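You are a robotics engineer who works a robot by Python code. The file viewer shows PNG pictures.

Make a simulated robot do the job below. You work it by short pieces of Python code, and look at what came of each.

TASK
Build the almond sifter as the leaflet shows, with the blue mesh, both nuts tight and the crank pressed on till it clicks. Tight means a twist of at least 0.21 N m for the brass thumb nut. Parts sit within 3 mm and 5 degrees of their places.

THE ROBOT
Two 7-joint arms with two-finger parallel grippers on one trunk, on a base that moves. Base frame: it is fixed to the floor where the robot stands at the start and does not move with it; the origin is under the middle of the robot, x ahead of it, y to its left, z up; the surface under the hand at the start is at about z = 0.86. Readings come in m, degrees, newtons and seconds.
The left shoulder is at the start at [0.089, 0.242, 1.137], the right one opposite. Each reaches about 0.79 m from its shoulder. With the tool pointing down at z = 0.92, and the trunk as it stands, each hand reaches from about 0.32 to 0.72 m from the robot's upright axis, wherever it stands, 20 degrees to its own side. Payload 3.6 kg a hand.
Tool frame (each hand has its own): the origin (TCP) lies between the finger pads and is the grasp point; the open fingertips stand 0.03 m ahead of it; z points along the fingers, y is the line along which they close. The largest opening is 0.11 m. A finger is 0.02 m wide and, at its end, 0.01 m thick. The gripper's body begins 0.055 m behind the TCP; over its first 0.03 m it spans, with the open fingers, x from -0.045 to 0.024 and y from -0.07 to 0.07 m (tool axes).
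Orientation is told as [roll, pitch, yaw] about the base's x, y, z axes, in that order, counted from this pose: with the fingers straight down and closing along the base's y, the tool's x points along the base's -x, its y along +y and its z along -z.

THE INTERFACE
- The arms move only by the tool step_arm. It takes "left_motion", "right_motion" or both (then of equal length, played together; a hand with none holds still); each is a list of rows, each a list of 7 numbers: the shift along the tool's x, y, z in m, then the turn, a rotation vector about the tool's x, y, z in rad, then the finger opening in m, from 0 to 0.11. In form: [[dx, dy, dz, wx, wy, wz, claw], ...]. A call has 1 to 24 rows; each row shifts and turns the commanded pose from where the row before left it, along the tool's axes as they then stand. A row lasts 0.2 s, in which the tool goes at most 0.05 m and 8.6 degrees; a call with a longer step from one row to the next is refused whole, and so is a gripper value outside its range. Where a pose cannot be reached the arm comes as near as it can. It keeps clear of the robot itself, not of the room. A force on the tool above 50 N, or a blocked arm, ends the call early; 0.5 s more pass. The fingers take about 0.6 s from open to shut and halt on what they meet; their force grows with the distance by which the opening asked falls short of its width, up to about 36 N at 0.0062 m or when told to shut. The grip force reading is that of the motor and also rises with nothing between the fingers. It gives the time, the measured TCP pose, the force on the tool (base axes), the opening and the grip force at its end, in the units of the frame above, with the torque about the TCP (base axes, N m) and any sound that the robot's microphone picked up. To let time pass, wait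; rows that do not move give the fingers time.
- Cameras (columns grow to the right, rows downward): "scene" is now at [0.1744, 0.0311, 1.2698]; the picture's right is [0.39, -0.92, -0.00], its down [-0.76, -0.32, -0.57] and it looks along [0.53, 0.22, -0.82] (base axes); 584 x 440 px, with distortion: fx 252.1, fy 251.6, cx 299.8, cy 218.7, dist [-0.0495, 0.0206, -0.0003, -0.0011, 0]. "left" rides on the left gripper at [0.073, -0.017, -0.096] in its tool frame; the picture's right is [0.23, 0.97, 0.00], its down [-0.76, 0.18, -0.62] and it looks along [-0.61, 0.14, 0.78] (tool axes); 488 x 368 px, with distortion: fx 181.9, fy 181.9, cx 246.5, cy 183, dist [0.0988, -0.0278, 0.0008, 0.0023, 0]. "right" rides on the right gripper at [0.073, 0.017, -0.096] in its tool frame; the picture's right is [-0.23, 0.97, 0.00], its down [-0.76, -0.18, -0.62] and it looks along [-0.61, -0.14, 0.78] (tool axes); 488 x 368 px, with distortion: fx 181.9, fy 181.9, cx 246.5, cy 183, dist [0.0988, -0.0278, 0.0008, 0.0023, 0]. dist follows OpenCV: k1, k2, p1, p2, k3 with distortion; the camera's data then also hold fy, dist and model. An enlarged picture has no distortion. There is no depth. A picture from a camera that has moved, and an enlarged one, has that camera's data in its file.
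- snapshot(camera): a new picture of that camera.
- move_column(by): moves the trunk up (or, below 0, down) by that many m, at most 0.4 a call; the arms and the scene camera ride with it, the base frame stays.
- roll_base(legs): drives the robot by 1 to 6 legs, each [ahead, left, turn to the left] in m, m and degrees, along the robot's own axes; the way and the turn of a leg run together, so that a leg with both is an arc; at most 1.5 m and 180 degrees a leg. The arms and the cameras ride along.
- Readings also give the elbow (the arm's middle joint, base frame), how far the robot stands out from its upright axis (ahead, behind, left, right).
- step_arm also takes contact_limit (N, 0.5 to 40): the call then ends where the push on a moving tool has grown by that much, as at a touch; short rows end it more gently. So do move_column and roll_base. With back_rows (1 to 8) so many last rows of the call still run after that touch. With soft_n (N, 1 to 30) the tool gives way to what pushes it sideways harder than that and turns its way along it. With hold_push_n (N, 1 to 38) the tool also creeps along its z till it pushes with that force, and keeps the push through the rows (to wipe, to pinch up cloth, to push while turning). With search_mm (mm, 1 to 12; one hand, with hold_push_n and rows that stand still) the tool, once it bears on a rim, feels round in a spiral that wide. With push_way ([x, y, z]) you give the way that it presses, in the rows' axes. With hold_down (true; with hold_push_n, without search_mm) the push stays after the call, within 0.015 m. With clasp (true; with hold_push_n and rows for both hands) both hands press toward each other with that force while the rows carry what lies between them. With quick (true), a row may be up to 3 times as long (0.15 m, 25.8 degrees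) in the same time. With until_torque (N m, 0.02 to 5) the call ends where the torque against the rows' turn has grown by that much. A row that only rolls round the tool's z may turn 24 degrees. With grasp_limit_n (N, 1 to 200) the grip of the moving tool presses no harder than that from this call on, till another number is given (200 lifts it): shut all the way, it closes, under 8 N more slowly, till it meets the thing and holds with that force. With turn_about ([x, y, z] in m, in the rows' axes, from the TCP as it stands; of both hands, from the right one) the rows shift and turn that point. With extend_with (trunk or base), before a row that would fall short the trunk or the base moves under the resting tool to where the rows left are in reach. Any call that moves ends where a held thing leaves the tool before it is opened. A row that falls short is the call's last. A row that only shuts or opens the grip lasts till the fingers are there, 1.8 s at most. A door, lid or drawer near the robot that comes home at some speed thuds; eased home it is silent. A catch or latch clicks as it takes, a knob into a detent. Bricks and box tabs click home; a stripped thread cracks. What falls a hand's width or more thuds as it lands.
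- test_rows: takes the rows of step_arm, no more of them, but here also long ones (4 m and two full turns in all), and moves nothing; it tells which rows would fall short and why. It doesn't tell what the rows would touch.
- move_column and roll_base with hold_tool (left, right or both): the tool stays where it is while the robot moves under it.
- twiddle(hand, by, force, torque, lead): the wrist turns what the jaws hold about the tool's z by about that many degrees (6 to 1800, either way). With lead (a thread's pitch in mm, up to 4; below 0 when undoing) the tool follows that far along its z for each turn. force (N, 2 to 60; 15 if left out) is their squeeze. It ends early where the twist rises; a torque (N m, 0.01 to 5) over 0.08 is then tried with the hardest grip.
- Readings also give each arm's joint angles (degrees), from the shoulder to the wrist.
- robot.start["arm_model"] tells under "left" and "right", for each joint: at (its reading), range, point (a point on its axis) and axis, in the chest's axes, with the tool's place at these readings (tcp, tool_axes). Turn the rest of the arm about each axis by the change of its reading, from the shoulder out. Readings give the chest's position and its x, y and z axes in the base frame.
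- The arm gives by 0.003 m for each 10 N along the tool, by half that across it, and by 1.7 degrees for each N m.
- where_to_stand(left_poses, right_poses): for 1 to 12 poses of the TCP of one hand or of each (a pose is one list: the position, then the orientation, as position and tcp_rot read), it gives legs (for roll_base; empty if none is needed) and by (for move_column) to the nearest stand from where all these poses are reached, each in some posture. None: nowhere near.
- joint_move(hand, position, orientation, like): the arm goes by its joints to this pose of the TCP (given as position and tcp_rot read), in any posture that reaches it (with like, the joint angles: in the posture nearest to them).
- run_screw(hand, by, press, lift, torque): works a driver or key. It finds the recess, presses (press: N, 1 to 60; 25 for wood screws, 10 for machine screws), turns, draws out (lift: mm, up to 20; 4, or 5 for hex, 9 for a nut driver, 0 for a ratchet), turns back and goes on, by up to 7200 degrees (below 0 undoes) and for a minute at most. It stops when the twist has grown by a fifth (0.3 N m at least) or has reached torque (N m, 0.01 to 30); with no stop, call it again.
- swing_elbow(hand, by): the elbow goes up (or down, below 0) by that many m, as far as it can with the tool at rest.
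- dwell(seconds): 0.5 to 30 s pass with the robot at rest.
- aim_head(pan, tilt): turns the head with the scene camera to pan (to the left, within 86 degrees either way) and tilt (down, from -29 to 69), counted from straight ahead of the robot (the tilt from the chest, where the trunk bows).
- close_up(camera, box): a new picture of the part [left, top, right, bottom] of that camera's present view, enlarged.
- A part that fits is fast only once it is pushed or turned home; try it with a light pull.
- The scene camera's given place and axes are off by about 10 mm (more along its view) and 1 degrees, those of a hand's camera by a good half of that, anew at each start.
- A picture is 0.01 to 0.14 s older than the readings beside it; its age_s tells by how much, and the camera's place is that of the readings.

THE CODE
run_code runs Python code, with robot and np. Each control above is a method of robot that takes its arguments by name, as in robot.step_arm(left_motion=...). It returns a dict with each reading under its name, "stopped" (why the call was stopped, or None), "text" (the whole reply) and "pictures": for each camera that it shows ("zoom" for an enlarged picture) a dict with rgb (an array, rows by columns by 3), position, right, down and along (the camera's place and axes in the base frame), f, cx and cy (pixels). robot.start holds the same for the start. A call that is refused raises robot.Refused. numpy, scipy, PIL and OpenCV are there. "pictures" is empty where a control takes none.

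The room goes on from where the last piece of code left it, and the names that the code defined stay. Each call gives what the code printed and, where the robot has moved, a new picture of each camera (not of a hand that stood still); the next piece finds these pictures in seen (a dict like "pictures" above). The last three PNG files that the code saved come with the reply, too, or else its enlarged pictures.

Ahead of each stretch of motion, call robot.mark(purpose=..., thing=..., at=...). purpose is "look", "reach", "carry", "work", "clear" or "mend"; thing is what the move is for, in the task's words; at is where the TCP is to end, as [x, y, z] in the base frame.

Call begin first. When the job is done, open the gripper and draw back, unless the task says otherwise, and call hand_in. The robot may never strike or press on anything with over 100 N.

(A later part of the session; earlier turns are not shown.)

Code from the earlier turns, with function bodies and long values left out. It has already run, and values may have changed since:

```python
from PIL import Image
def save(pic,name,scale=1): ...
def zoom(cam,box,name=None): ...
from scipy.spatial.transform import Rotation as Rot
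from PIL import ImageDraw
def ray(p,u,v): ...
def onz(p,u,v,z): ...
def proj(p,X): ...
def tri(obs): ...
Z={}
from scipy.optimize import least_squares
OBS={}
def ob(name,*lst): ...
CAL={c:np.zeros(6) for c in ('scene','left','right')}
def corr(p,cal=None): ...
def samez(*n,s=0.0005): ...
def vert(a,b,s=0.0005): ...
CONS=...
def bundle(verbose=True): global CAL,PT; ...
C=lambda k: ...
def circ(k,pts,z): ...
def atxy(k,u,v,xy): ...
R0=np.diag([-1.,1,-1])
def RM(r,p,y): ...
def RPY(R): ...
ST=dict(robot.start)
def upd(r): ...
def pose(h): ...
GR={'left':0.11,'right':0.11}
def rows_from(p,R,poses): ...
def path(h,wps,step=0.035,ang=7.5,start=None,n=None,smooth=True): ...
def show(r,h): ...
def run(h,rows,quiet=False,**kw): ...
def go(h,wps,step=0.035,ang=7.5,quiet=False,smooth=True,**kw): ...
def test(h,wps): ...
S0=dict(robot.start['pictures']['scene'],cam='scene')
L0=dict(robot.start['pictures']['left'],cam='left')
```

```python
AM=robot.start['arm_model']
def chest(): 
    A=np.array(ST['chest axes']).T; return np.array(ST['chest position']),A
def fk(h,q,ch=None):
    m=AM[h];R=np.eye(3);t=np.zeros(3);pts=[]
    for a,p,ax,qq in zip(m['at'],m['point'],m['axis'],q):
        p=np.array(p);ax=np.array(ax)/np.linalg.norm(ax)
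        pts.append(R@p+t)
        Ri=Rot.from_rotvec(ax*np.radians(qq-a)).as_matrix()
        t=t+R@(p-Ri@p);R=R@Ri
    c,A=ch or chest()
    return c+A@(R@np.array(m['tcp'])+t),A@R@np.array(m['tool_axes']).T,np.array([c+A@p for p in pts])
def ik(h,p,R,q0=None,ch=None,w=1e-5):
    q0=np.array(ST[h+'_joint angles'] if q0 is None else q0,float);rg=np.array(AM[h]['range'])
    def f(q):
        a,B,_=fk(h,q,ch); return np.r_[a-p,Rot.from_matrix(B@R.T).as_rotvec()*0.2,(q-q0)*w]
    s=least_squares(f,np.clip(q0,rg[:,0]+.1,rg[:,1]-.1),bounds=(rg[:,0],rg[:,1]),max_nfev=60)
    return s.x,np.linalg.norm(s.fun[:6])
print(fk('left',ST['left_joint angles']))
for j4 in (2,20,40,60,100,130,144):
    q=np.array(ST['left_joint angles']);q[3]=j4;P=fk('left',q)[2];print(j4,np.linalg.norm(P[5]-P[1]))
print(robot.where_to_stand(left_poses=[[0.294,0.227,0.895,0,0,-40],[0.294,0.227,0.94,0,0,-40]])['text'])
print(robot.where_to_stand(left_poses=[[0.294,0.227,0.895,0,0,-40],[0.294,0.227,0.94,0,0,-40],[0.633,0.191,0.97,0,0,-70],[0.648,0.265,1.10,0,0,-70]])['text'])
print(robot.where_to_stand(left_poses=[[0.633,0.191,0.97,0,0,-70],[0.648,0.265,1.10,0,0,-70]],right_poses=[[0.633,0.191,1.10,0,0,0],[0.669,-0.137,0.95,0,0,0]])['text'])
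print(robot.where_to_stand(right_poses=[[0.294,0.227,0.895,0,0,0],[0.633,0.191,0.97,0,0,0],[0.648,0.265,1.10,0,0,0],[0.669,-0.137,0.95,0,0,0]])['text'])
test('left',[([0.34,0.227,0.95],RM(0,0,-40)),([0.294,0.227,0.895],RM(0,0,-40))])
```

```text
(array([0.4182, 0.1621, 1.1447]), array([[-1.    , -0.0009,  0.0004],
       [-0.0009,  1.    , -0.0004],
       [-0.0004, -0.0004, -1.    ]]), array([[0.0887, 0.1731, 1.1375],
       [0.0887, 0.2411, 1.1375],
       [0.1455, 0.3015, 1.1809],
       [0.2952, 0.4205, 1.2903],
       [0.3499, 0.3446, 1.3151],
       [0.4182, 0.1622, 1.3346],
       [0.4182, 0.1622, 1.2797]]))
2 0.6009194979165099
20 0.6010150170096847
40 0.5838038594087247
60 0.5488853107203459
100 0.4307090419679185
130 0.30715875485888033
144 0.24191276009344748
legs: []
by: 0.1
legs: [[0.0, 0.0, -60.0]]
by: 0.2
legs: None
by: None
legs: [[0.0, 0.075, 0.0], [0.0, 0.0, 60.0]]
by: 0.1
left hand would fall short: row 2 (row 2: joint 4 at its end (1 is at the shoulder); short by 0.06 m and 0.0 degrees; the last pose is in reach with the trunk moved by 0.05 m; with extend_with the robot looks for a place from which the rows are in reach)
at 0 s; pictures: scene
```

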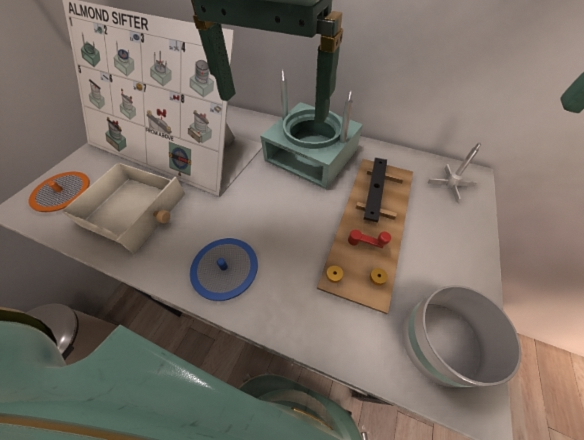

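```python
robot.mark(purpose='reach',thing='blue mesh',at=[0.294,0.227,0.896])
r=upd(robot.move_column(by=0.07,hold_tool='both')); print(r['text'])
test('left',[([0.294,0.227,0.95],RM(0,0,-45)),([0.294,0.227,0.895],RM(0,0,-45))])
def Zm(key,cam,box,name=None):
    p=zoom(cam,[int(round(b)) for b in box],name); p['cam']=cam; Z[key]=p; return p
def snap(cam):
    p=robot.snapshot(camera=cam)['pictures'][cam]; p['cam']=cam; return p
def look(key,cam,X,w,name=None):
    s=snap(cam); u,v=proj(corr(s),X); H,W=s['rgb'].shape[:2]; h=w*H/W
    l=np.clip(u-w/2,0,W-w); t=np.clip(v-h/2,0,H-h)
    return Zm(key,cam,[l,t,l+w,t+h],name)
look('S1_base','scene',[0.62,0.19,0.95],180,'a.png')
print(Z['S1_base']['position'],Z['S1_base']['along'])
```

```text
t: 1.6
left_position: [0.4198, 0.162, 1.1435]
left_tcp_rot: [0.1, 0.0, 0.0]
left_ft_force: [0.0, -0.5, 0.0]
left_ft_torque: [-0.04, 0.01, 0.01]
left_grip_width: 0.1099
left_finger_force: 0.1
left_joint angles: [124.9, 40.8, -99.0, 112.3, 148.4, -110.6, 105.9]
left_elbow: [0.2939, 0.4224, 1.318]
right_position: [0.4252, -0.1552, 1.2027]
right_tcp_rot: [0.0, 0.0, 0.0]
right_ft_force: [0.4, -0.5, -1.7]
right_ft_torque: [0.0, 0.01, 0.02]
right_grip_width: 0.1101
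right_finger_force: 0.0
right_joint angles: [128.2, 37.6, -93.9, 104.7, -104.4, 121.6, -153.6]
right_elbow: [0.2937, -0.4109, 1.3381]
trunk travel left (down, up): [-0.324, 0.439]
robot x, y, heading: [0.0027, 0.002, 0.0]
stands out: [0.481, 0.27, 0.489, 0.473]
chest position: [0.0485, 0.0001, 1.2077]
chest axes: [[0.9915, 0.0, -0.1303], [0.0, 1.0, 0.0], [0.1303, 0.0, 0.9915]]
head pan, tilt: [22.6, 55.0]
left hand would fall short: row 1 (row 1: joint 4 at its end (1 is at the shoulder); short by 0.018 m and 3.0 degrees; another posture of the arm reaches the last pose; with extend_with the robot looks for a place from which the rows are in reach)
[0.1458 0.031  1.3385] [ 0.5285  0.2209 -0.8197]
at 2 s; pictures: scene, a.png
```

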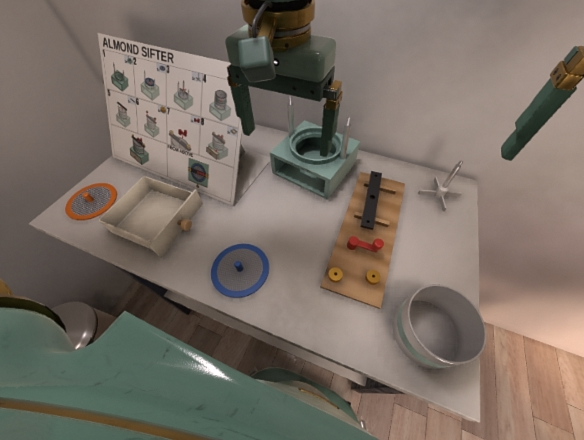

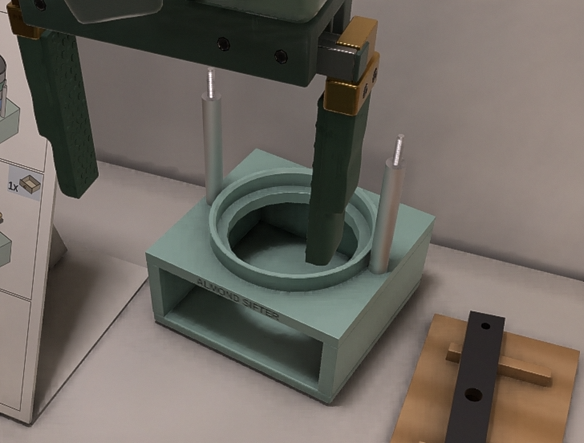

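```python
Z['S1']=snap('scene')
Zm('S1_leaf','scene',[205,50,265,110])
test('left',[([0.325,0.227,0.95],RM(0,0,-20)),([0.294,0.227,0.896],RM(0,0,-20))])
robot.mark(purpose='reach',thing='blue mesh',at=[0.294,0.227,0.896])
go('left',[([0.326,0.227,0.95],RM(0,0,-20),0.045)])
look('L2_mesh','left',[0.294,0.227,0.865],200,'a.png')
look('S2_leaf','scene',[0.58,0.32,1.05],120,'b.png')
look('S2_base','scene',[0.63,0.19,0.96],140,'c.png')
```

```text
every row is in reach
t: 3.6
left_position: [0.3255, 0.2284, 0.9486]
left_tcp_rot: [-0.2, 0.1, -19.8]
left_ft_force: [0.2, 0.3, 0.4]
left_ft_torque: [-0.01, 0.04, 0.04]
left_grip_width: 0.0448
left_finger_force: 0.2
left_joint angles: [95.9, 60.8, -104.2, 138.8, 107.1, -96.4, 88.4]
left_elbow: [0.2417, 0.5013, 1.1926]
right_position: [0.4244, -0.1552, 1.2022]
right_tcp_rot: [0.0, 0.0, 0.0]
right_ft_force: [1.1, 0.1, 0.2]
right_ft_torque: [0.01, 0.03, 0.02]
right_grip_width: 0.1101
right_finger_force: 0.1
right_joint angles: [128.2, 37.6, -93.8, 104.7, -104.3, 121.7, -153.6]
right_elbow: [0.2937, -0.4109, 1.3381]
left joints allow a turn about the tool's z of: [260.0, -80.0]
trunk travel left (down, up): [-0.324, 0.439]
robot x, y, heading: [0.0027, 0.002, 0.0]
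stands out: [0.48, 0.27, 0.566, 0.473]
chest position: [0.0467, 0.0005, 1.2075]
chest axes: [[0.9915, 0.0, -0.1298], [0.0, 1.0, 0.0], [0.1298, 0.0, 0.9915]]
head pan, tilt: [22.6, 55.0]
at 4 s; pictures: scene, left, a.png, b.png, c.png
```

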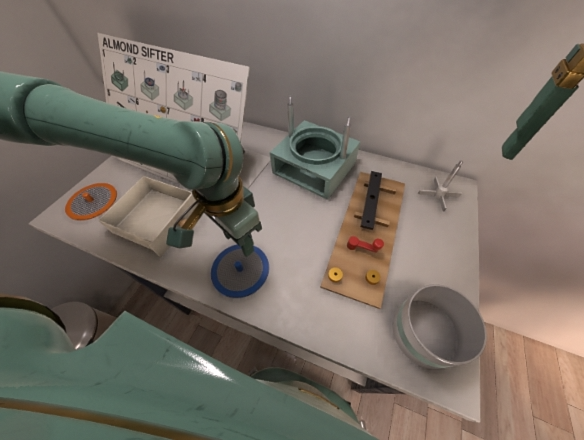

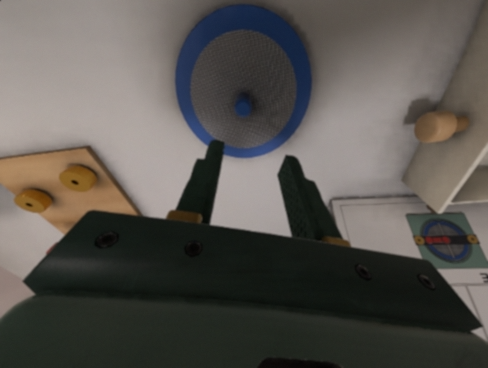

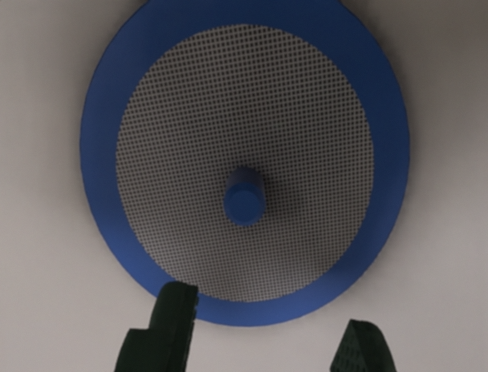

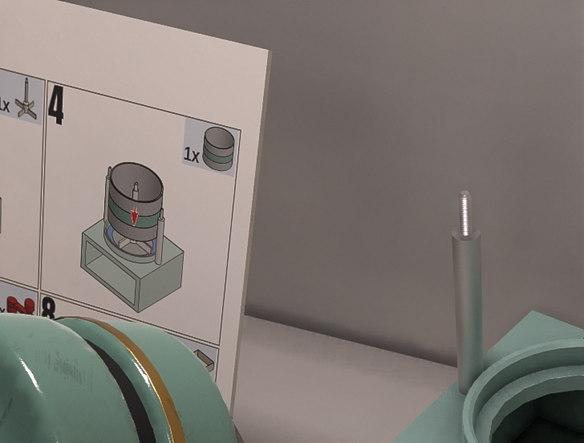

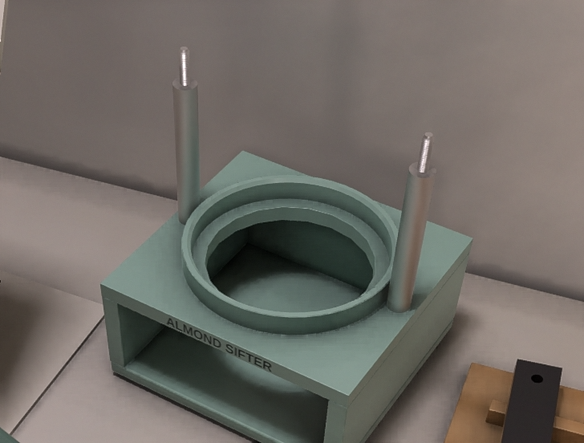

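```python
def sheet(keys,name,marks=None,cols=2):
    ims=[]
    for k in keys:
        im=Image.fromarray(Z[k]['rgb']).copy(); d=ImageDraw.Draw(im); d.text((3,3),k,fill=(255,255,0))
        for X in (marks or []):
            u,v=proj(C(k),X); d.ellipse([u-1,v-1,u+1,v+1],fill=(0,255,0))
        ims.append(im)
    W=Image.new('RGB',(600*min(cols,len(ims)),450*((len(ims)+cols-1)//cols)))
    for i,im in enumerate(ims): W.paste(im,(600*(i%cols),450*(i//cols)))
    W.save(name)
Zm('L2_nuts','left',[0,135,125,229],'a.png')
Zm('L2_dr','left',[320,95,488,222],'b.png')
Zm('S2_mesh','scene',[200,238,285,302],'c.png')
```

```text
at 4 s; pictures: a.png, b.png, c.png
```

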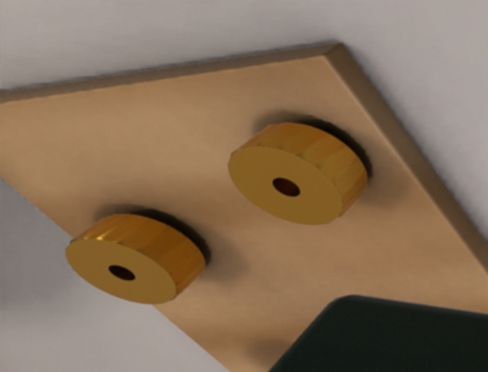

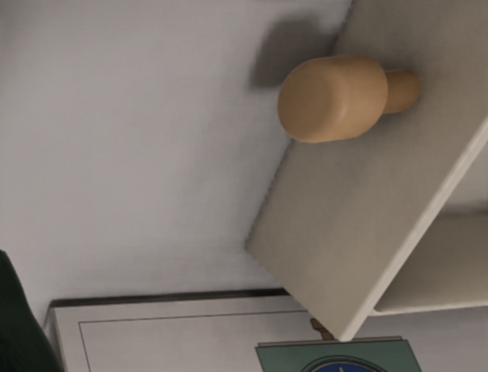

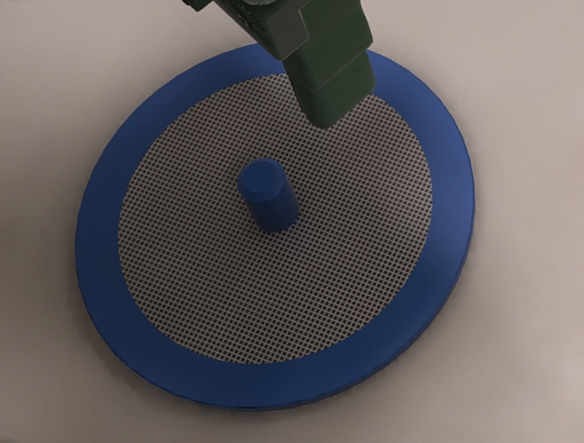

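```python
for k in ('S1_base','S2_base','L2_mesh'): print(k,Z[k]['position'],Z[k]['right'],Z[k]['along'])
ob('nutL',('L2_nuts',286,186.5)); ob('nutR',('L2_nuts',121.5,272.5))
ob('boardNL',('L2_nuts',324,54),('S_board',153,355))
ob('drFbot',('L2_dr',245,249)); ob('drFtop',('L2_dr',345,341))
ob('meshknob',('L2_mesh',244,207.5),('S2_mesh',260,177))
ob('FLtop',('S2_base',100,286));ob('FRtop',('S2_base',348,396));ob('BRtop',('S2_base',473,238));ob('BLtop',('S2_base',242,151));ob('FLbot',('S2_base',112,372))
ob('postRtip',('S2_base',428.5,135));ob('postRsh',('S2_base',422,171))
ob('postLtip',('S2_base',184,49),('S_base',187,35));ob('postLsh',('S2_base',185,84),('S_base',188,68))
CONS+=[samez('postRtip','postLtip'),samez('postRsh','postLsh'),vert('postLtip','postLsh'),
  lambda P:list(((P['postLsh']+P['postRsh'])/2-(P['FLtop']+P['BRtop'])/2)[:2]/0.002),samez('boardFR','boardNL')]
Z['S0']=S0
ob('leafTR',('S0',234,30),('S2_leaf',269,50))
bundle()
for z in (0.860,0.863,0.866):
    print(z,circ('L2_mesh',[(245,25),(115,165),(373,160),(245,302)],z),circ('S2_mesh',[(118,235),(432,195),(250,364),(290,73)],z),circ('S_mesh',[(320,87),(434,192),(250,356),(141,245)],z))
p,R=pose('left'); c=Z['L2_mesh']; print(R.T@(c['position']-p),R.T@c['right'],R.T@c['along'])
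p,R=np.array(robot.start['left_position']),RM(*robot.start['left_tcp_rot']); c=L0; print(R.T@(c['position']-p),R.T@c['right'],R.T@c['along'])
```

```text
S1_base [0.1458 0.031  1.3385] [ 0.3851 -0.9229 -0.0004] [ 0.5285  0.2209 -0.8197]
S2_base [0.1452 0.0311 1.3386] [ 0.3851 -0.9229 -0.0002] [ 0.5289  0.2208 -0.8194]
L2_mesh [0.2517 0.2358 1.0448] [ 0.1189  0.9929 -0.0005] [ 0.6167 -0.0743 -0.7837]
cost 22.28403513357137
scene [ 0.06 -0.05 -0.08] [ 3.  -3.5 -5.3] +- [0.16 0.16 0.19] [2.3 2.4 3.1]
left [0.16 0.07 0.08] [-3.  -3.9  2.2] +- [0.16 0.18 0.18] [1.8 2.1 2.9]
right [ 0.49 -0.17 -0.23] [-1.1 -0.5 -6.5] +- [0.22 0.2  0.18] [2.2 2.4 3.2]
nutL [0.3516 0.0384 0.8807] +- [2.1 2.  3. ] {'S_board': [0.3, 0.1], 'L_board': [0.2, 0.1], 'R_board': [0.2, 0.1], 'L2_nuts': [-0.1, -0.1]}
nutR [ 0.3757 -0.0316  0.8807] +- [2.2 2.  3. ] {'S_board': [0.1, -0.3], 'L_board': [0.2, 0.2], 'R_board': [-0.1, -0.0], 'L2_nuts': [-0.2, -0.3]}
hub [0.4329 0.0268 0.8866] +- [2.2 2.  3.3] {'S_board': [-1.1, 0.3], 'L_board': [-0.9, 1.7], 'R_board': [-0.4, -1.3]}
barhole1 [0.4945 0.0104 0.8862] +- [2.2 2.  3.3] {'S_board': [-0.0, 0.3], 'L_board': [-0.1, -0.0], 'R_board': [0.2, 0.2]}
FRtop [0.5374 0.1183 0.9338] +- [2.  1.9 3.2] {'S_base': [0.8, 0.1], 'L_base': [-0.3, 0.3], 'R_base': [0.9, 0.7], 'S2_base': [0.5, -0.2]}
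FLtop [0.5668 0.2845 0.9338] +- [1.7 2.  3.2] {'S_base': [-0.1, 1.0], 'L_base': [-0.3, -0.1], 'S2_base': [0.9, -1.5]}
FRbot [0.5377 0.1184 0.8616] +- [2.  1.9 3.2] {'S_base': [-1.2, 0.8], 'L_base': [0.3, -1.3], 'R_base': [-1.0, 0.5]}
FLbot [0.567  0.2841 0.8614] +- [1.7 2.  3.3] {'S_base': [-0.1, -0.3], 'L_base': [1.3, 1.2], 'R_base': [0.2, -1.4], 'S2_base': [0.4, -0.3]}
BRtop [0.6944 0.0905 0.9338] +- [2.4 2.1 3.2] {'S_base': [-0.6, 0.0], 'L_base': [-0.1, 0.8], 'S2_base': [-0.9, 0.8]}
BLtop [0.7239 0.2572 0.9341] +- [2.1 2.3 3.2] {'S_base': [-1.1, 0.3], 'L_base': [-0.3, -0.4], 'R_base': [-1.1, 0.3], 'S2_base': [0.1, 0.2]}
postRtip [0.6173 0.115  1.0441] +- [2.2 2.1 3.2] {'S_base': [-0.4, 0.3], 'R_base': [-0.2, 1.2], 'S2_base': [-0.6, 0.6]}
postRsh [0.6174 0.1151 1.0242] +- [2.2 2.1 3.2] {'S_base': [1.8, 0.0], 'R_base': [0.5, -0.9], 'S2_base': [-0.3, -0.4]}
agtip [ 0.6663 -0.139   0.9732] +- [2.8 2.3 3.1] {'S_ag': [0.8, -1.1], 'R_ag': [-1.1, -0.7], 'L_ag': [1.1, 0.5]}
bl1 [ 0.6507 -0.0889  0.8719] +- [2.7 2.2 3.3] {'S_ag': [0.5, 0.8], 'R_ag': [0.7, 0.1]}
bl2 [ 0.7168 -0.1229  0.8719] +- [3.  2.4 3.3] {'S_ag': [-0.1, -0.7], 'R_ag': [-0.4, -0.8]}
bl3 [ 0.6827 -0.1891  0.872 ] +- [3.  2.5 3.3] {'S_ag': [-0.6, 0.1], 'R_ag': [-0.5, 0.2], 'L_ag': [-0.1, -0.2]}
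bl4 [ 0.6165 -0.1549  0.8718] +- [2.8 2.3 3.3] {'S_ag': [0.8, -1.1], 'R_ag': [1.3, 1.1], 'L_ag': [-0.1, -2.2]}
meshknob [0.2951 0.2249 0.8844] +- [1.8 1.8 3.2] {'S_mesh': [-0.6, -0.4], 'L_mesh': [-0.6, -0.2], 'L2_mesh': [0.2, -0.1], 'S2_mesh': [0.4, -0.4]}
drFtop [0.4086 0.3996 0.9118] +- [1.8 1.9 3.3] {'S_drawer': [-0.5, -0.8], 'L_drawer': [-0.7, -0.3], 'L2_dr': [0.1, -0.1]}
drFbot [0.4098 0.3994 0.8594] +- [1.7 1.9 3.4] {'S_drawer': [-0.4, 0.3], 'L_drawer': [-0.7, -0.7], 'L2_dr': [0.4, 0.7]}
drBtop [0.3965 0.5424 0.9118] +- [2.  4.3 4.6] {'S_drawer': [-0.7, -0.5], 'L_drawer': [-0.5, -0.3]}
drknob [0.3319 0.3726 0.887 ] +- [1.7 2.5 4.1] {'S_drawer': [2.1, 0.5], 'L_drawer': [1.3, 0.2]}
tabFR [ 0.76   -0.2324  0.8613] +- [4.  2.8 3.4] {'S_ag': [0.4, 0.6], 'R_ag': [0.6, 0.4]}
boardFR [ 0.6655 -0.0509  0.8651] +- [2.7 2.3 3.1] {'S_board': [0.0, 0.2], 'R_ag': [0.1, 0.1]}
boardFL [0.6607 0.0688 0.8652] +- [2.4 2.1 3.2] {'S_board': [-0.4, 0.4], 'L_base': [-0.3, 0.4]}
boardNL [0.3222 0.0587 0.8651] +- [2.1 2.1 3.1] {'L2_nuts': [-0.0, -0.0], 'S_board': [0.0, -0.1]}
postLtip [0.6439 0.2607 1.0441] +- [2.1 2.2 3.2] {'S2_base': [-0.3, 0.1], 'S_base': [-0.0, -0.2]}
postLsh [0.6439 0.2608 1.0242] +- [2.1 2.2 3.2] {'S2_base': [-0.3, -0.3], 'S_base': [0.6, 0.5]}
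leafTR [0.5823 0.3167 1.1227] +- [11.   7.6  6.2] {'S0': [-0.5, 0.2], 'S2_leaf': [0.3, -0.1]}
0.86 (array([0.295 , 0.2246]), np.float64(0.0475), array([-0.1,  0.1,  0.1, -0.1])) (array([0.295, 0.225]), np.float64(0.0472), array([-0., -0.,  0.,  0.])) (array([0.2948, 0.2251]), np.float64(0.0472), array([ 0.1, -0.1,  0.1, -0.1]))
0.863 (array([0.2942, 0.2247]), np.float64(0.0467), array([-0.1,  0.1,  0.1, -0.1])) (array([0.2941, 0.2238]), np.float64(0.0469), array([-0., -0.,  0.,  0.])) (array([0.294 , 0.2237]), np.float64(0.0469), array([ 0.1, -0.1,  0.1, -0.1]))
0.866 (array([0.2935, 0.2249]), np.float64(0.0459), array([-0.1,  0.1,  0.1, -0.1])) (array([0.2932, 0.2226]), np.float64(0.0466), array([-0., -0.,  0.,  0.])) (array([0.2931, 0.2223]), np.float64(0.0465), array([ 0.1, -0.1,  0.1, -0.1]))
[ 0.0721 -0.0184 -0.096 ] [ 0.2245  0.9745 -0.0025] [-0.6068  0.1417  0.7822]
[ 0.0718 -0.0163 -0.0958] [0.226  0.9741 0.0019] [-0.605   0.1389  0.7841]
at 4 s; pictures: none, as the robot has not moved
```

```python
OFF={'left':[],'right':[]}
def camR(c):
    U,_,Vt=np.linalg.svd(np.stack([c['right'],c['down'],c['along']],1)); return U@Vt
def logoff(h,c,p,R): OFF[h].append((tuple(p),R.T@(c['position']-p),Rot.from_matrix(R.T@camR(c))))
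for h in OFF: logoff(h,robot.start['pictures'][h],np.array(robot.start[h+'_position']),RM(*robot.start[h+'_tcp_rot']))
A0=np.array(robot.start['chest axes']).T
RC={h:Rot.from_matrix((A0@np.array(AM[h]['tool_axes']).T).T@camR(robot.start['pictures'][h])).as_matrix() for h in OFF}
print(RC)
def rawpose(h): return np.array(ST[h+'_position'],float),RM(*ST[h+'_tcp_rot'])
def toolof(c):
    h=c['cam']; R=camR(c)@RC[h].T; return c['position']-R@TC[h],R
TC={'left':np.array([0.0725,-0.0171,-0.096]),'right':np.array([0.0727,0.019,-0.0962])}
def pose(h):
    c=snap(h); p,R=rawpose(h)
    if tuple(p) not in [o[0] for o in OFF[h]]: logoff(h,c,p,R)
    return toolof(c)
for h in OFF: p,R=pose(h); print(p,RPY(R),[o[1] for o in OFF[h]],snap(h)['position'])
def draw(k,name,lines=(),pts=(),scale=2):
    im=Image.fromarray(Z[k]['rgb']); im=im.resize((im.width*scale,im.height*scale),Image.LANCZOS); d=ImageDraw.Draw(im)
    for L in lines:
        uv=(np.atleast_2d(proj(C(k),L))+0.5)*scale-0.5; d.line([tuple(x) for x in uv],fill=(255,255,0),width=1)
    for X in pts:
        u,v=(proj(C(k),X)+0.5)*scale-0.5; d.ellipse([u-2,v-2,u+2,v+2],fill=(255,0,255))
    im.save(name)
def fingers(p,R,w):
    return [np.array([p+R@np.array([x,s*(w/2+y),z]) for x,y,z in [(.01,0,0),(.01,0,.03),(-.01,0,.03),(-.01,.01,.03),(.01,.01,.03),(.01,0,.03),(-.01,0,.03),(-.01,0,0)]]) for s in (1,-1)]
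def ring(c,r,n=60): a=np.linspace(0,2*np.pi,n); return np.array(c)+np.c_[r*np.cos(a),r*np.sin(a),0*a]
p,R=pose('left')
look('L2_f','left',p+R@[0,0,0.025],110); look('S2_f','scene',p+R@[0,0,0.02],50)
draw('L2_f','a.png',fingers(p,R,0.045)); draw('S2_f','b.png',fingers(p,R,0.045))
```

```text
{'left': array([[ 0.2268, -0.7623, -0.6062],
       [ 0.9739,  0.1779,  0.1408],
       [ 0.0005, -0.6223,  0.7828]]), 'right': array([[-0.2285, -0.7612, -0.6069],
       [ 0.9735, -0.1789, -0.1422],
       [-0.0003, -0.6234,  0.7819]])}
[0.3255 0.2272 0.9487] [ -0.0184   0.0819 -19.9412] [array([ 0.0718, -0.0163, -0.0958]), array([ 0.0721, -0.0184, -0.096 ])] [0.2517 0.2358 1.0448]
[ 0.4244 -0.1569  1.2028] [-0.0365  0.0821  0.0994] [array([ 0.0715,  0.0199, -0.0953]), array([ 0.0726,  0.0172, -0.0969])] [ 0.3518 -0.138   1.2991]
at 4 s; pictures: a.png, b.png
```

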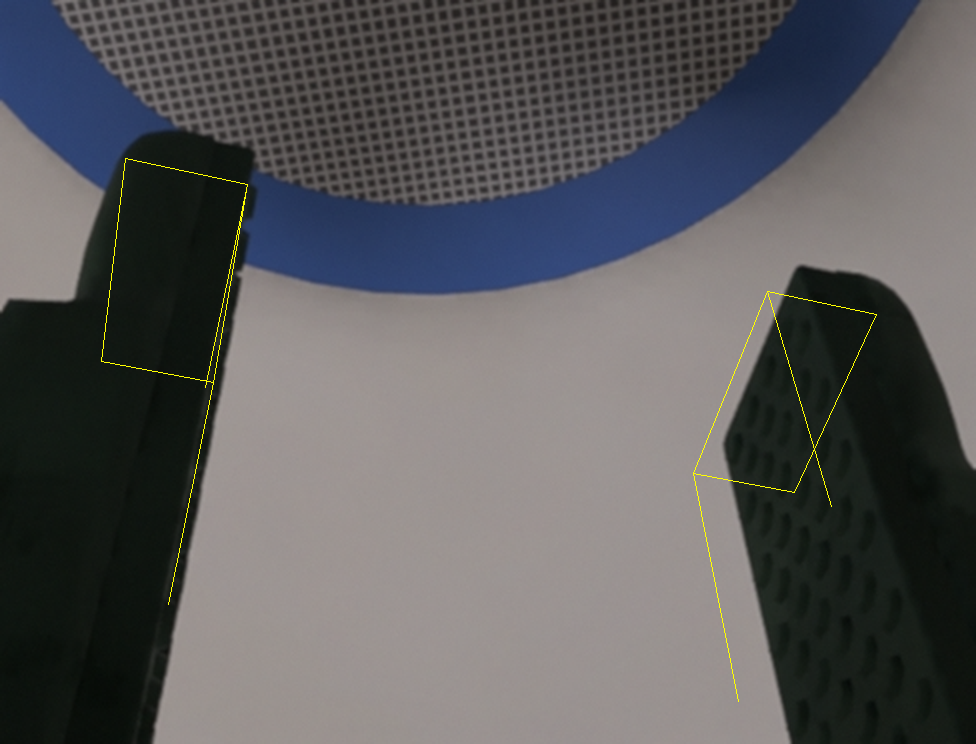

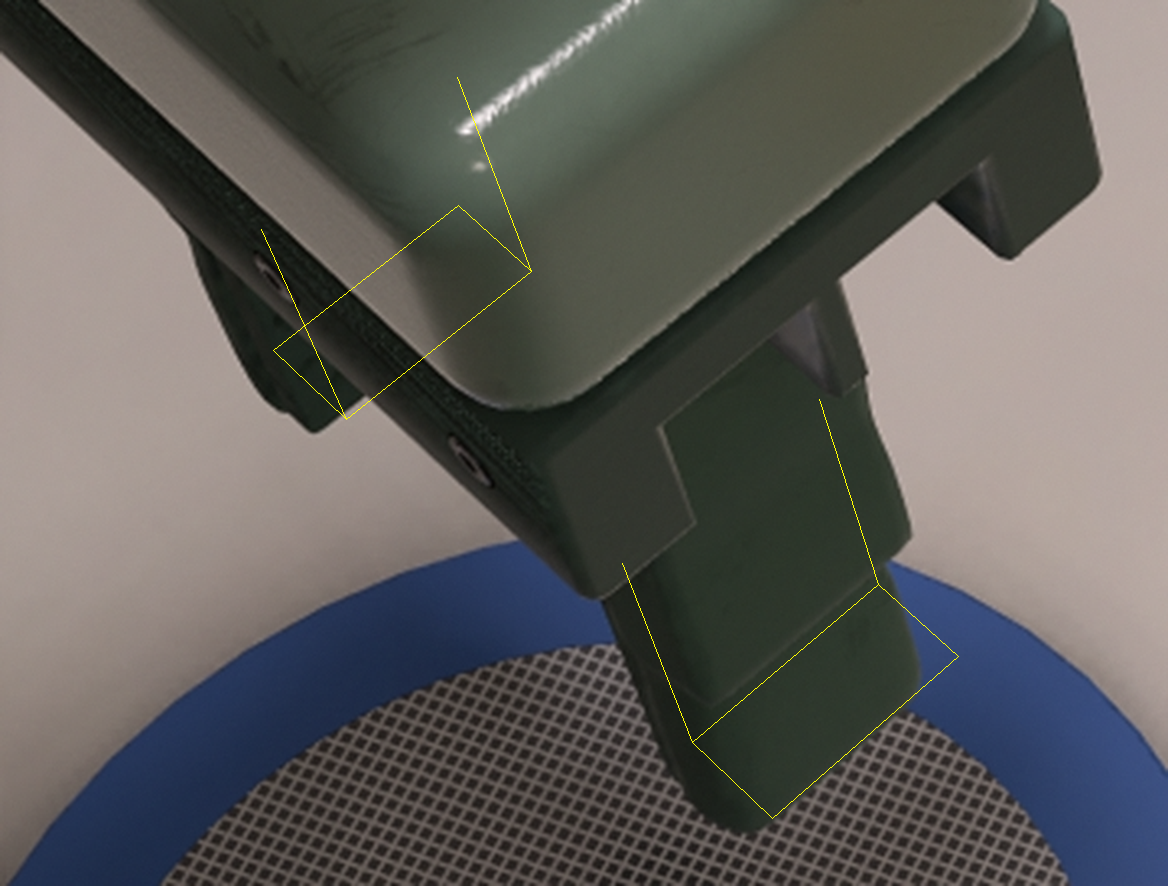

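```python
from scipy.sparse import lil_matrix
TC={'left':np.array([0.0727,-0.0171,-0.096]),'right':np.array([0.0727,0.0173,-0.096])}
NOI={}
gk=lambda p:(p['cam'],)+tuple(np.round(p['position'],4))
def corr(p,cal=None,noi=None):
    c=(cal or CAL)[p['cam']]; n=(NOI if noi is None else noi).get(gk(p),np.zeros(6))
    if '_R' not in p: p['_R']=camR(p)
    R=p['_R']; R2=R@Rot.from_rotvec(c[:3]+n[:3]).as_matrix()
    q=dict(p); q['position']=np.array(p['position'])+R@c[3:]+n[3:]; q['right'],q['down'],q['along']=R2.T
    return q
def intool(p,cal=None):
    h=p['cam'];c=(cal or CAL)[h];R2=RC[h]@Rot.from_rotvec(c[:3]).as_matrix()
    q=dict(p);q['position']=TC[h]+RC[h]@c[3:];q['right'],q['down'],q['along']=R2.T;return q
T=lambda k:intool(Z[k])
# known points: (key,u,v,point,sigma m,in tool frame?)
p,R=pose('left'); pm=(p+rawpose('left')[0])/2
KN=[('L2_f',400.2,132.3,np.array([.01,.0229,.03]),0.0005,True),('L2_f',361.8,221.3,np.array([-.01,.0229,.03]),0.0005,True),('L2_f',126.8,73.8,np.array([.01,-.0229,.03]),0.0005,True),
    ('S2_f',156.8,216.3,pm+R@np.array([.01,.0229,.03]),0.001,False)]
def bundle(verbose=True,only=None):
    global CAL,PT,NOI
    names=list(OBS); keys=sorted({k for n in names for k in OBS[n]}|{k[0] for k in KN}); groups=sorted({gk(Z[k]) for k in keys})
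    x0=[CAL[c] for c in CAL]
    for n in names:
        o=[(corr(Z[k]),*uv) for k,uv in OBS[n].items()]
        x0.append(PT[n] if n in PT else tri(o)[0] if len(o)>1 else onz(*o[0],0.9))
    x0=np.concatenate(x0+[NOI.get(g,np.zeros(6)) for g in groups]); m=18+3*len(names)
    def un(x): return {c:x[6*i:6*i+6] for i,c in enumerate(CAL)},{n:x[18+3*i:21+3*i] for i,n in enumerate(names)},{g:x[m+6*i:m+6*i+6] for i,g in enumerate(groups)}
    by={k:[n for n in names if k in OBS[n]] for k in keys}
    def f(x,det=False):
        cal,P,N=un(x);r=[];D={}
        CC={k:corr(Z[k],cal,N) for k in keys}
        for k in keys:
            if not by[k]: continue
            e=np.atleast_2d(proj(CC[k],[P[n] for n in by[k]]))-np.array([OBS[n][k] for n in by[k]])
            if det:
                for n,ee in zip(by[k],e): D[n,k]=ee
            r+=list(e.ravel()/np.hypot(0.7,Z[k]['f']*0.0008))
        for i,(k,u,v,X,s,it) in enumerate(KN):
            c=intool(Z[k],cal) if it else CC[k]
            e=(proj(c,X)-(u,v))/c['f']*np.dot(X-c['position'],c['along']); D['kn',i]=e*1000; r+=list(e/s)
        for c in cal:
            s=1 if c=='scene' else 0.55
            r+=list(cal[c][:3]/(np.radians(0.7)*s))+list(cal[c][3:]/(np.array([.006,.006,.01])*s))
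        for g in N: r+=list(N[g][:3]/np.radians(0.04 if g[0]=='scene' else 0.08))+list(N[g][3:]/(0.0005 if g[0]=='scene' else 0.0008))
        for g in CONS: r+=g(P)
        return D if det else np.array(r)
    s=least_squares(f,x0,x_scale=0.001,loss='soft_l1',f_scale=2,max_nfev=12)
    CAL,PT,NOI=un(s.x)
    sd=np.sqrt(np.diag(np.linalg.pinv(s.jac.T@s.jac))); sc,sP,_=un(sd)
    if verbose:
        D=f(s.x,True); print('cost',s.cost)
        for c in CAL: print(c,np.degrees(CAL[c][:3]).round(2),(CAL[c][3:]*1000).round(1),'+-',np.degrees(sc[c][:3]).round(2),(sc[c][3:]*1000).round(1))
        for n in names:
            bad={k:D[n,k].round(1).tolist() for k in OBS[n] if abs(D[n,k]).max()>2}
            if only is None or n in only or bad: print(n,PT[n],'+-',(sP[n]*1000).round(1),bad)
        print([D['kn',i].round(1).tolist() for i in range(len(KN))])
bundle()
```

```text
cost 40.53542325054673
scene [-0.04 -0.07  0.  ] [ 5.3 -5.8 -2.8] +- [0.16 0.17 0.19] [1.5 1.4 2. ]
left [0.31 0.05 0.16] [-4.7 -1.2  5. ] +- [0.17 0.19 0.19] [0.6 0.6 1.5]
right [ 0.55 -0.2  -0.19] [-1.   1.1 -3.3] +- [0.21 0.2  0.2 ] [1.8 2.  2.1]
nutL [0.3543 0.0375 0.8801] +- [1.2 1.  1.8] {}
nutR [ 0.3783 -0.0325  0.88  ] +- [1.4 1.2 1.9] {}
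hub [0.4356 0.0258 0.8859] +- [1.4 1.1 2. ] {}
barhole1 [0.497  0.0094 0.8854] +- [1.6 1.2 2. ] {}
FRtop [0.5398 0.117  0.9329] +- [1.6 1.1 1.8] {}
FLtop [0.5693 0.2829 0.933 ] +- [1.7 1.4 1.8] {}
FRbot [0.5401 0.1172 0.8611] +- [1.6 1.1 2. ] {}
FLbot [0.5694 0.2823 0.8608] +- [1.7 1.4 2.1] {}
BRtop [0.6962 0.0891 0.9329] +- [2.4 1.6 1.8] {}
BLtop [0.7257 0.2553 0.9333] +- [2.5 1.8 1.9] {}
postRtip [0.6197 0.1136 1.043 ] +- [2.  1.3 1.7] {}
postRsh [0.6199 0.1137 1.023 ] +- [2.  1.3 1.7] {}
agtip [ 0.6683 -0.1399  0.9719] +- [2.5 2.  1.8] {}
bl1 [ 0.653  -0.0898  0.8706] +- [2.4 1.9 2.1] {}
bl2 [ 0.7189 -0.1238  0.8706] +- [2.8 2.2 2.2] {}
bl3 [ 0.6846 -0.1899  0.8707] +- [2.7 2.3 2.2] {}
bl4 [ 0.6187 -0.1559  0.8704] +- [2.4 2.  2.1] {'L_ag': [0.1, -2.2]}
meshknob [0.2981 0.2238 0.884 ] +- [0.9 0.8 1.8] {}
drFtop [0.4116 0.398  0.9116] +- [1.4 1.5 1.9] {}
drFbot [0.4129 0.3982 0.8587] +- [1.4 1.6 2.1] {}
drBtop [0.3999 0.5412 0.9108] +- [1.8 3.4 2.9] {}
drknob [0.3351 0.3712 0.8865] +- [1.2 1.9 2.5] {'S_drawer': [2.3, 0.4]}
tabFR [ 0.7614 -0.2331  0.8603] +- [3.6 2.8 2.5] {}
boardFR [ 0.6672 -0.052   0.8646] +- [2.5 1.8 2. ] {}
boardFL [0.6623 0.0676 0.8646] +- [2.4 1.6 2. ] {}
boardNL [0.3248 0.0577 0.8646] +- [1.2 1.1 1.9] {}
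postLtip [0.6464 0.259  1.043 ] +- [2.3 1.6 1.7] {}
postLsh [0.6464 0.2591 1.0231] +- [2.2 1.6 1.7] {}
leafTR [0.5853 0.3149 1.1215] +- [8.  5.4 4.1] {}
[[-0.3, -0.3], [-0.4, 0.6], [0.4, 0.0], [-0.7, 0.3]]
at 4 s; pictures: none, as the robot has not moved
```

```python
def pose(h):
    c=snap(h); p,R=rawpose(h)
    if tuple(p) not in [o[0] for o in OFF[h]]: logoff(h,c,p,R)
    p2,R2=toolof(c)
    return (p+p2)/2,Rot.from_matrix([R,R2]).mean([1,2]).as_matrix()
def brief(r,h):
    o='right' if h=='left' else 'left'
    print(' | '.join(l for l in r['text'].split('\n') if not l.startswith((o,'trunk','robot x','stands','chest','head'))))
def run(h,rows,quiet=False,**kw):
    for i in range(0,len(rows),24):
        r=upd(robot.step_arm(**{h+'_motion':rows[i:i+24]},**kw)); GR[h]=rows[min(i+23,len(rows)-1)][6]
        if r['stopped']: break
    if not quiet: brief(r,h)
    return r
def grip(h,w,n=1,**kw): return run(h,[[0,0,0,0,0,0,w]]*n,**kw)
robot.mark(purpose='reach',thing='blue mesh',at=[0.2977,0.2236,0.8975])
r=go('left',[([0.2977,0.2236,0.8975],RM(0,0,-20),0.036)],step=0.018)
if not r['stopped'] and np.linalg.norm(r['left_ft_force'])<5:
    grip('left',0.0,grasp_limit_n=25)
p,R=pose('left');print(p,RPY(R),snap('left')['position'],snap('right')['position'],ST['right_position'])
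look('L3','left',p+R@[0,0,0.033],290,'a.png')
```

```text
t: 5.0 | left_position: [0.2973, 0.2229, 0.8976] | left_tcp_rot: [-0.2, -0.2, -20.0] | left_ft_force: [-0.8, -0.1, 0.6] | left_ft_torque: [0.02, 0.03, 0.01] | left_grip_width: 0.0362 | left_finger_force: 0.1 | left_joint angles: [86.6, 60.1, -107.7, 140.5, 92.6, -92.4, 91.7] | left_elbow: [0.2427, 0.4989, 1.1624] | left joints allow a turn about the tool's z of: [260.0, -80.0]
t: 6.6 | left_position: [0.298, 0.2221, 0.8986] | left_tcp_rot: [-0.3, -0.1, -20.0] | left_ft_force: [-0.3, -0.1, -0.1] | left_mean force: [0.09, -0.01, 0.01] | left_ft_torque: [-0.01, 0.01, -0.01] | left_grip_width: 0.0005 | left_finger_force: 0.0 | left_joint angles: [86.7, 60.0, -107.6, 140.5, 92.9, -92.4, 91.6] | left_elbow: [0.2406, 0.4992, 1.1621] | left joints allow a turn about the tool's z of: [260.0, -80.0]
[0.2981 0.2224 0.8985] [ -0.1857  -0.1197 -19.993 ] [0.2239 0.2317 0.9942] [ 0.3518 -0.1379  1.2991] [0.4243, -0.1551, 1.2022]
at 7 s; pictures: scene, left, a.png
```

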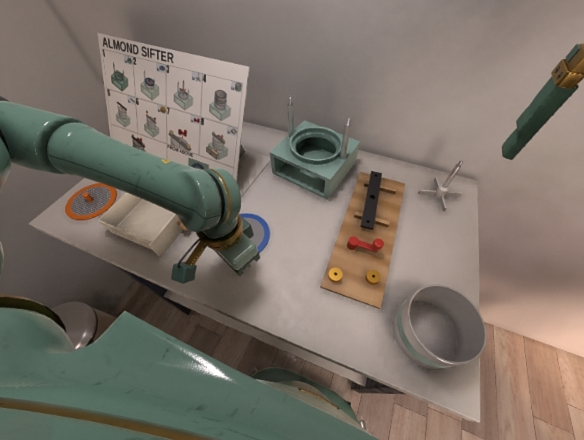

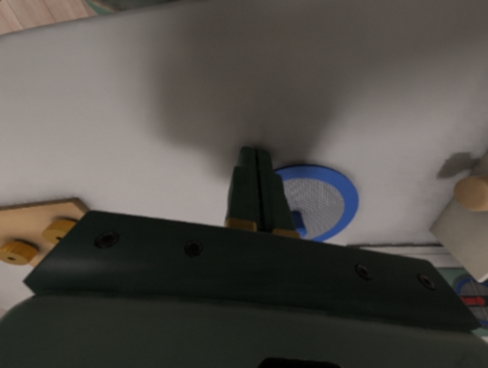

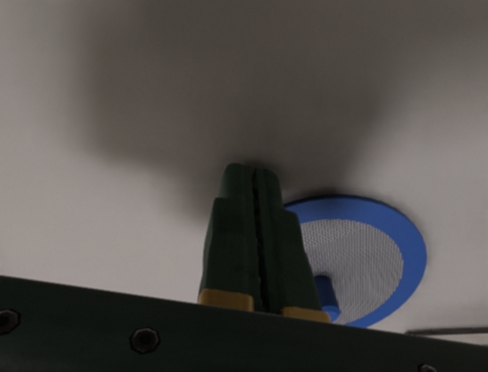

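```python
print(r['pictures'].keys())
q=dict(r['pictures']['left'],cam='left'); Z['Lpre']=q
p0,Rr=toolof(q)
draw('Lpre','a.png',fingers(p0,Rr,0.036)+[ring([0.2977,0.2236,0.863],0.059),ring([0.2977,0.2236,0.884],0.007)],scale=2)
save(r['pictures']['scene'],'b.png',2)
look('L3m','left',[0.385,0.24,0.865],110,'c.png')
```

```text
dict_keys([])
Traceback (most recent call last):
  File "code19", line 3, in <module>
    q=dict(r['pictures']['left'],cam='left'); Z['Lpre']=q
           ~~~~~~~~~~~~~^^^^^^^^
KeyError: 'left'
at 7 s; pictures: none, as the robot has not moved
```

```python
p,R=pose('left')
draw('L3','a.png',fingers(p,R,0.0005)+[ring([0.2977,0.2236,0.863],0.059),ring([0.2977,0.2236,0.884],0.007),ring([0.2977,0.2236,0.863],0.007)],scale=2)
look('L3m','left',[0.385,0.24,0.865],110,'b.png')
Zm('S3m','scene',[215,205,305,273],'c.png')
```

```text
at 7 s; pictures: a.png, b.png, c.png
```

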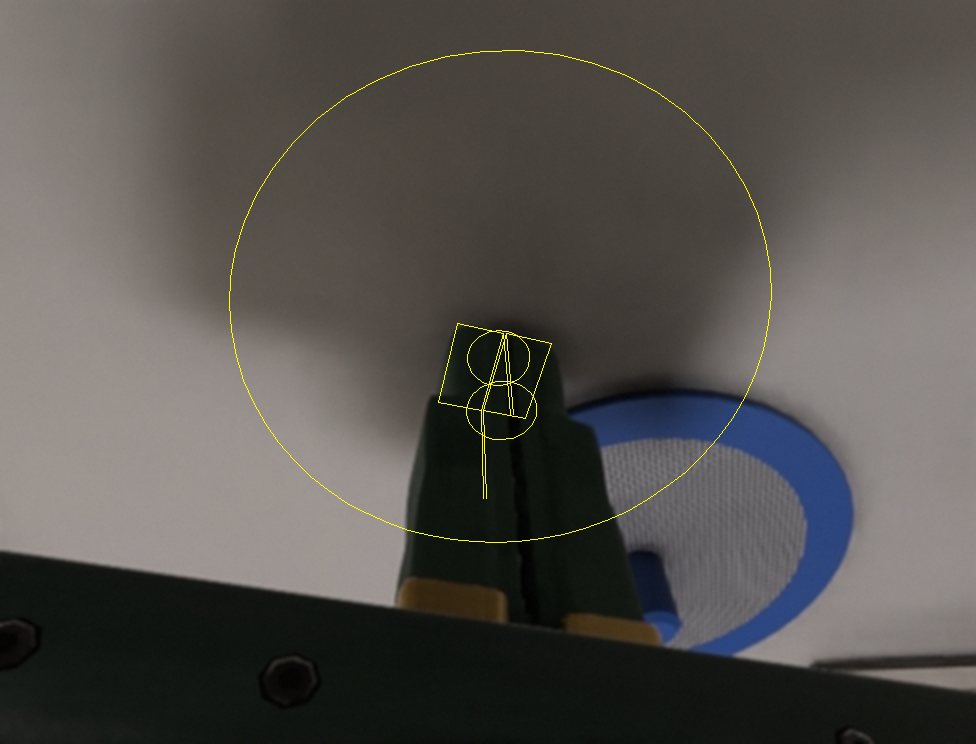

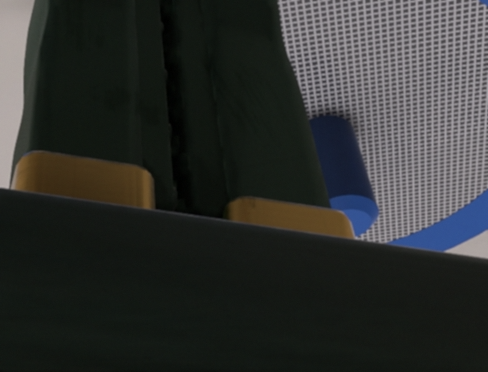

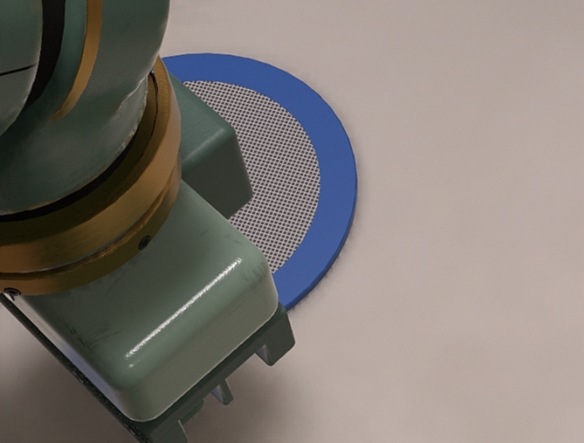

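```python
def circr(k,pts,z,r,cam=None):
    P=np.array([onz(cam or C(k),u,v,z)[:2] for u,v in pts]); c0=circ(k,pts,z)[0] if cam is None and len(pts)>2 else P.mean(0)
    s=least_squares(lambda c:np.linalg.norm(P-c,axis=1)-r,c0); return s.x,(s.fun*1000).round(1)
print(circr('L3',[(341,219),(403,262),(380,232),(385,307),(305,222.5)],0.863,0.0468))
print(circr('S3m',[(215,81),(320,185),(290,113),(300,248),(277,269)],0.863,0.0468))
print(onz(C('L3m'),349,214,0.884))
```

```text
(array([0.3724, 0.2586]), array([ 0.8, -0.8, -0.9,  1.7,  1.1]))
(array([0.3715, 0.2576]), array([ 0.1, -0.2, -0.1,  0.7, -0.5]))
[0.3719 0.2587 0.884 ]
at 7 s; pictures: none, as the robot has not moved
```

```python
robot.mark(purpose='mend',thing='blue mesh',at=[0.372,0.2583,0.8975])
r=go('left',[([0.315,0.23,0.925],None,0.036),([0.372,0.2583,0.925],RM(0,0,-30),0.04)],step=0.022)
p,R=pose('left');print(p,RPY(R))
look('L4','left',[0.372,0.258,0.87],130)
draw('L4','a.png',fingers(p,R,0.04)+[ring([0.372,0.2583,0.863],0.0468),ring([0.372,0.2583,0.884],0.006),ring([0.372,0.2583,0.863],0.007)],scale=2)
```

```text
t: 8.2 | left_position: [0.371, 0.2582, 0.9269] | left_tcp_rot: [0.0, 0.0, -30.1] | left_ft_force: [-0.7, -0.8, 0.5] | left_ft_torque: [-0.02, 0.01, -0.02] | left_grip_width: 0.0396 | left_finger_force: 0.0 | left_joint angles: [91.8, 62.5, -102.1, 127.9, 105.3, -93.6, 65.0] | left_elbow: [0.235, 0.5045, 1.1834] | left joints allow a turn about the tool's z of: [240.0, -110.0]
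[0.3711 0.2582 0.9267] [ -0.0046  -0.0098 -30.1121]
at 8 s; pictures: scene, left, a.png
```

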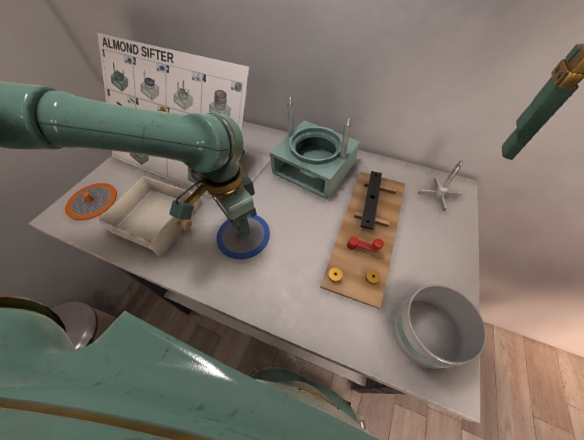

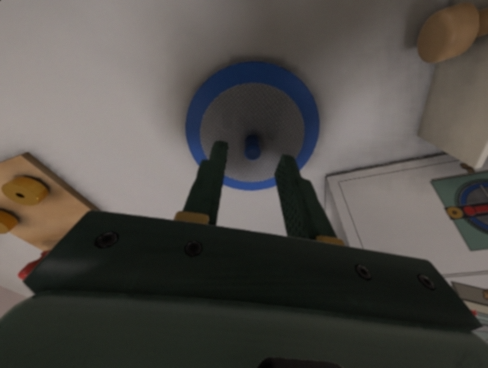

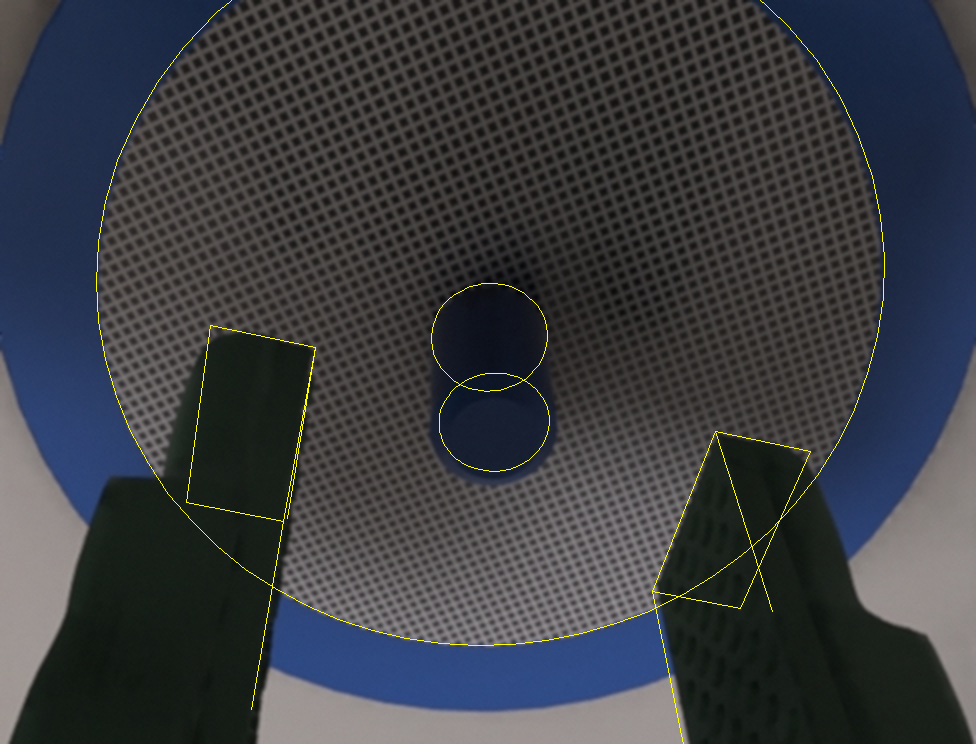

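```python
robot.mark(purpose='reach',thing='blue mesh',at=[0.372,0.2583,0.8975])
r=go('left',[([0.372,0.2583,0.8975],RM(0,0,-30),0.028)],step=0.015)
p,R=pose('left');print(p,RPY(R))
look('L5','left',[0.372,0.258,0.87],200)
draw('L5','a.png',fingers(p,R,0.028)+[ring([0.372,0.2583,0.863],0.0468),ring([0.372,0.2583,0.887],0.006),ring([0.372,0.2583,0.863],0.007)],scale=2)
```

```text
t: 9.4 | left_position: [0.3718, 0.2578, 0.8966] | left_tcp_rot: [0.0, 0.0, -30.1] | left_ft_force: [-0.1, -0.7, 0.0] | left_ft_torque: [0.02, 0.0, 0.02] | left_grip_width: 0.0284 | left_finger_force: 0.1 | left_joint angles: [87.3, 61.1, -102.9, 125.2, 99.6, -89.9, 63.3] | left_elbow: [0.2408, 0.5015, 1.1705] | left joints allow a turn about the tool's z of: [230.0, -110.0]
[0.3724 0.2576 0.8967] [  0.0442   0.0325 -30.0803]
at 9 s; pictures: scene, left, a.png
```

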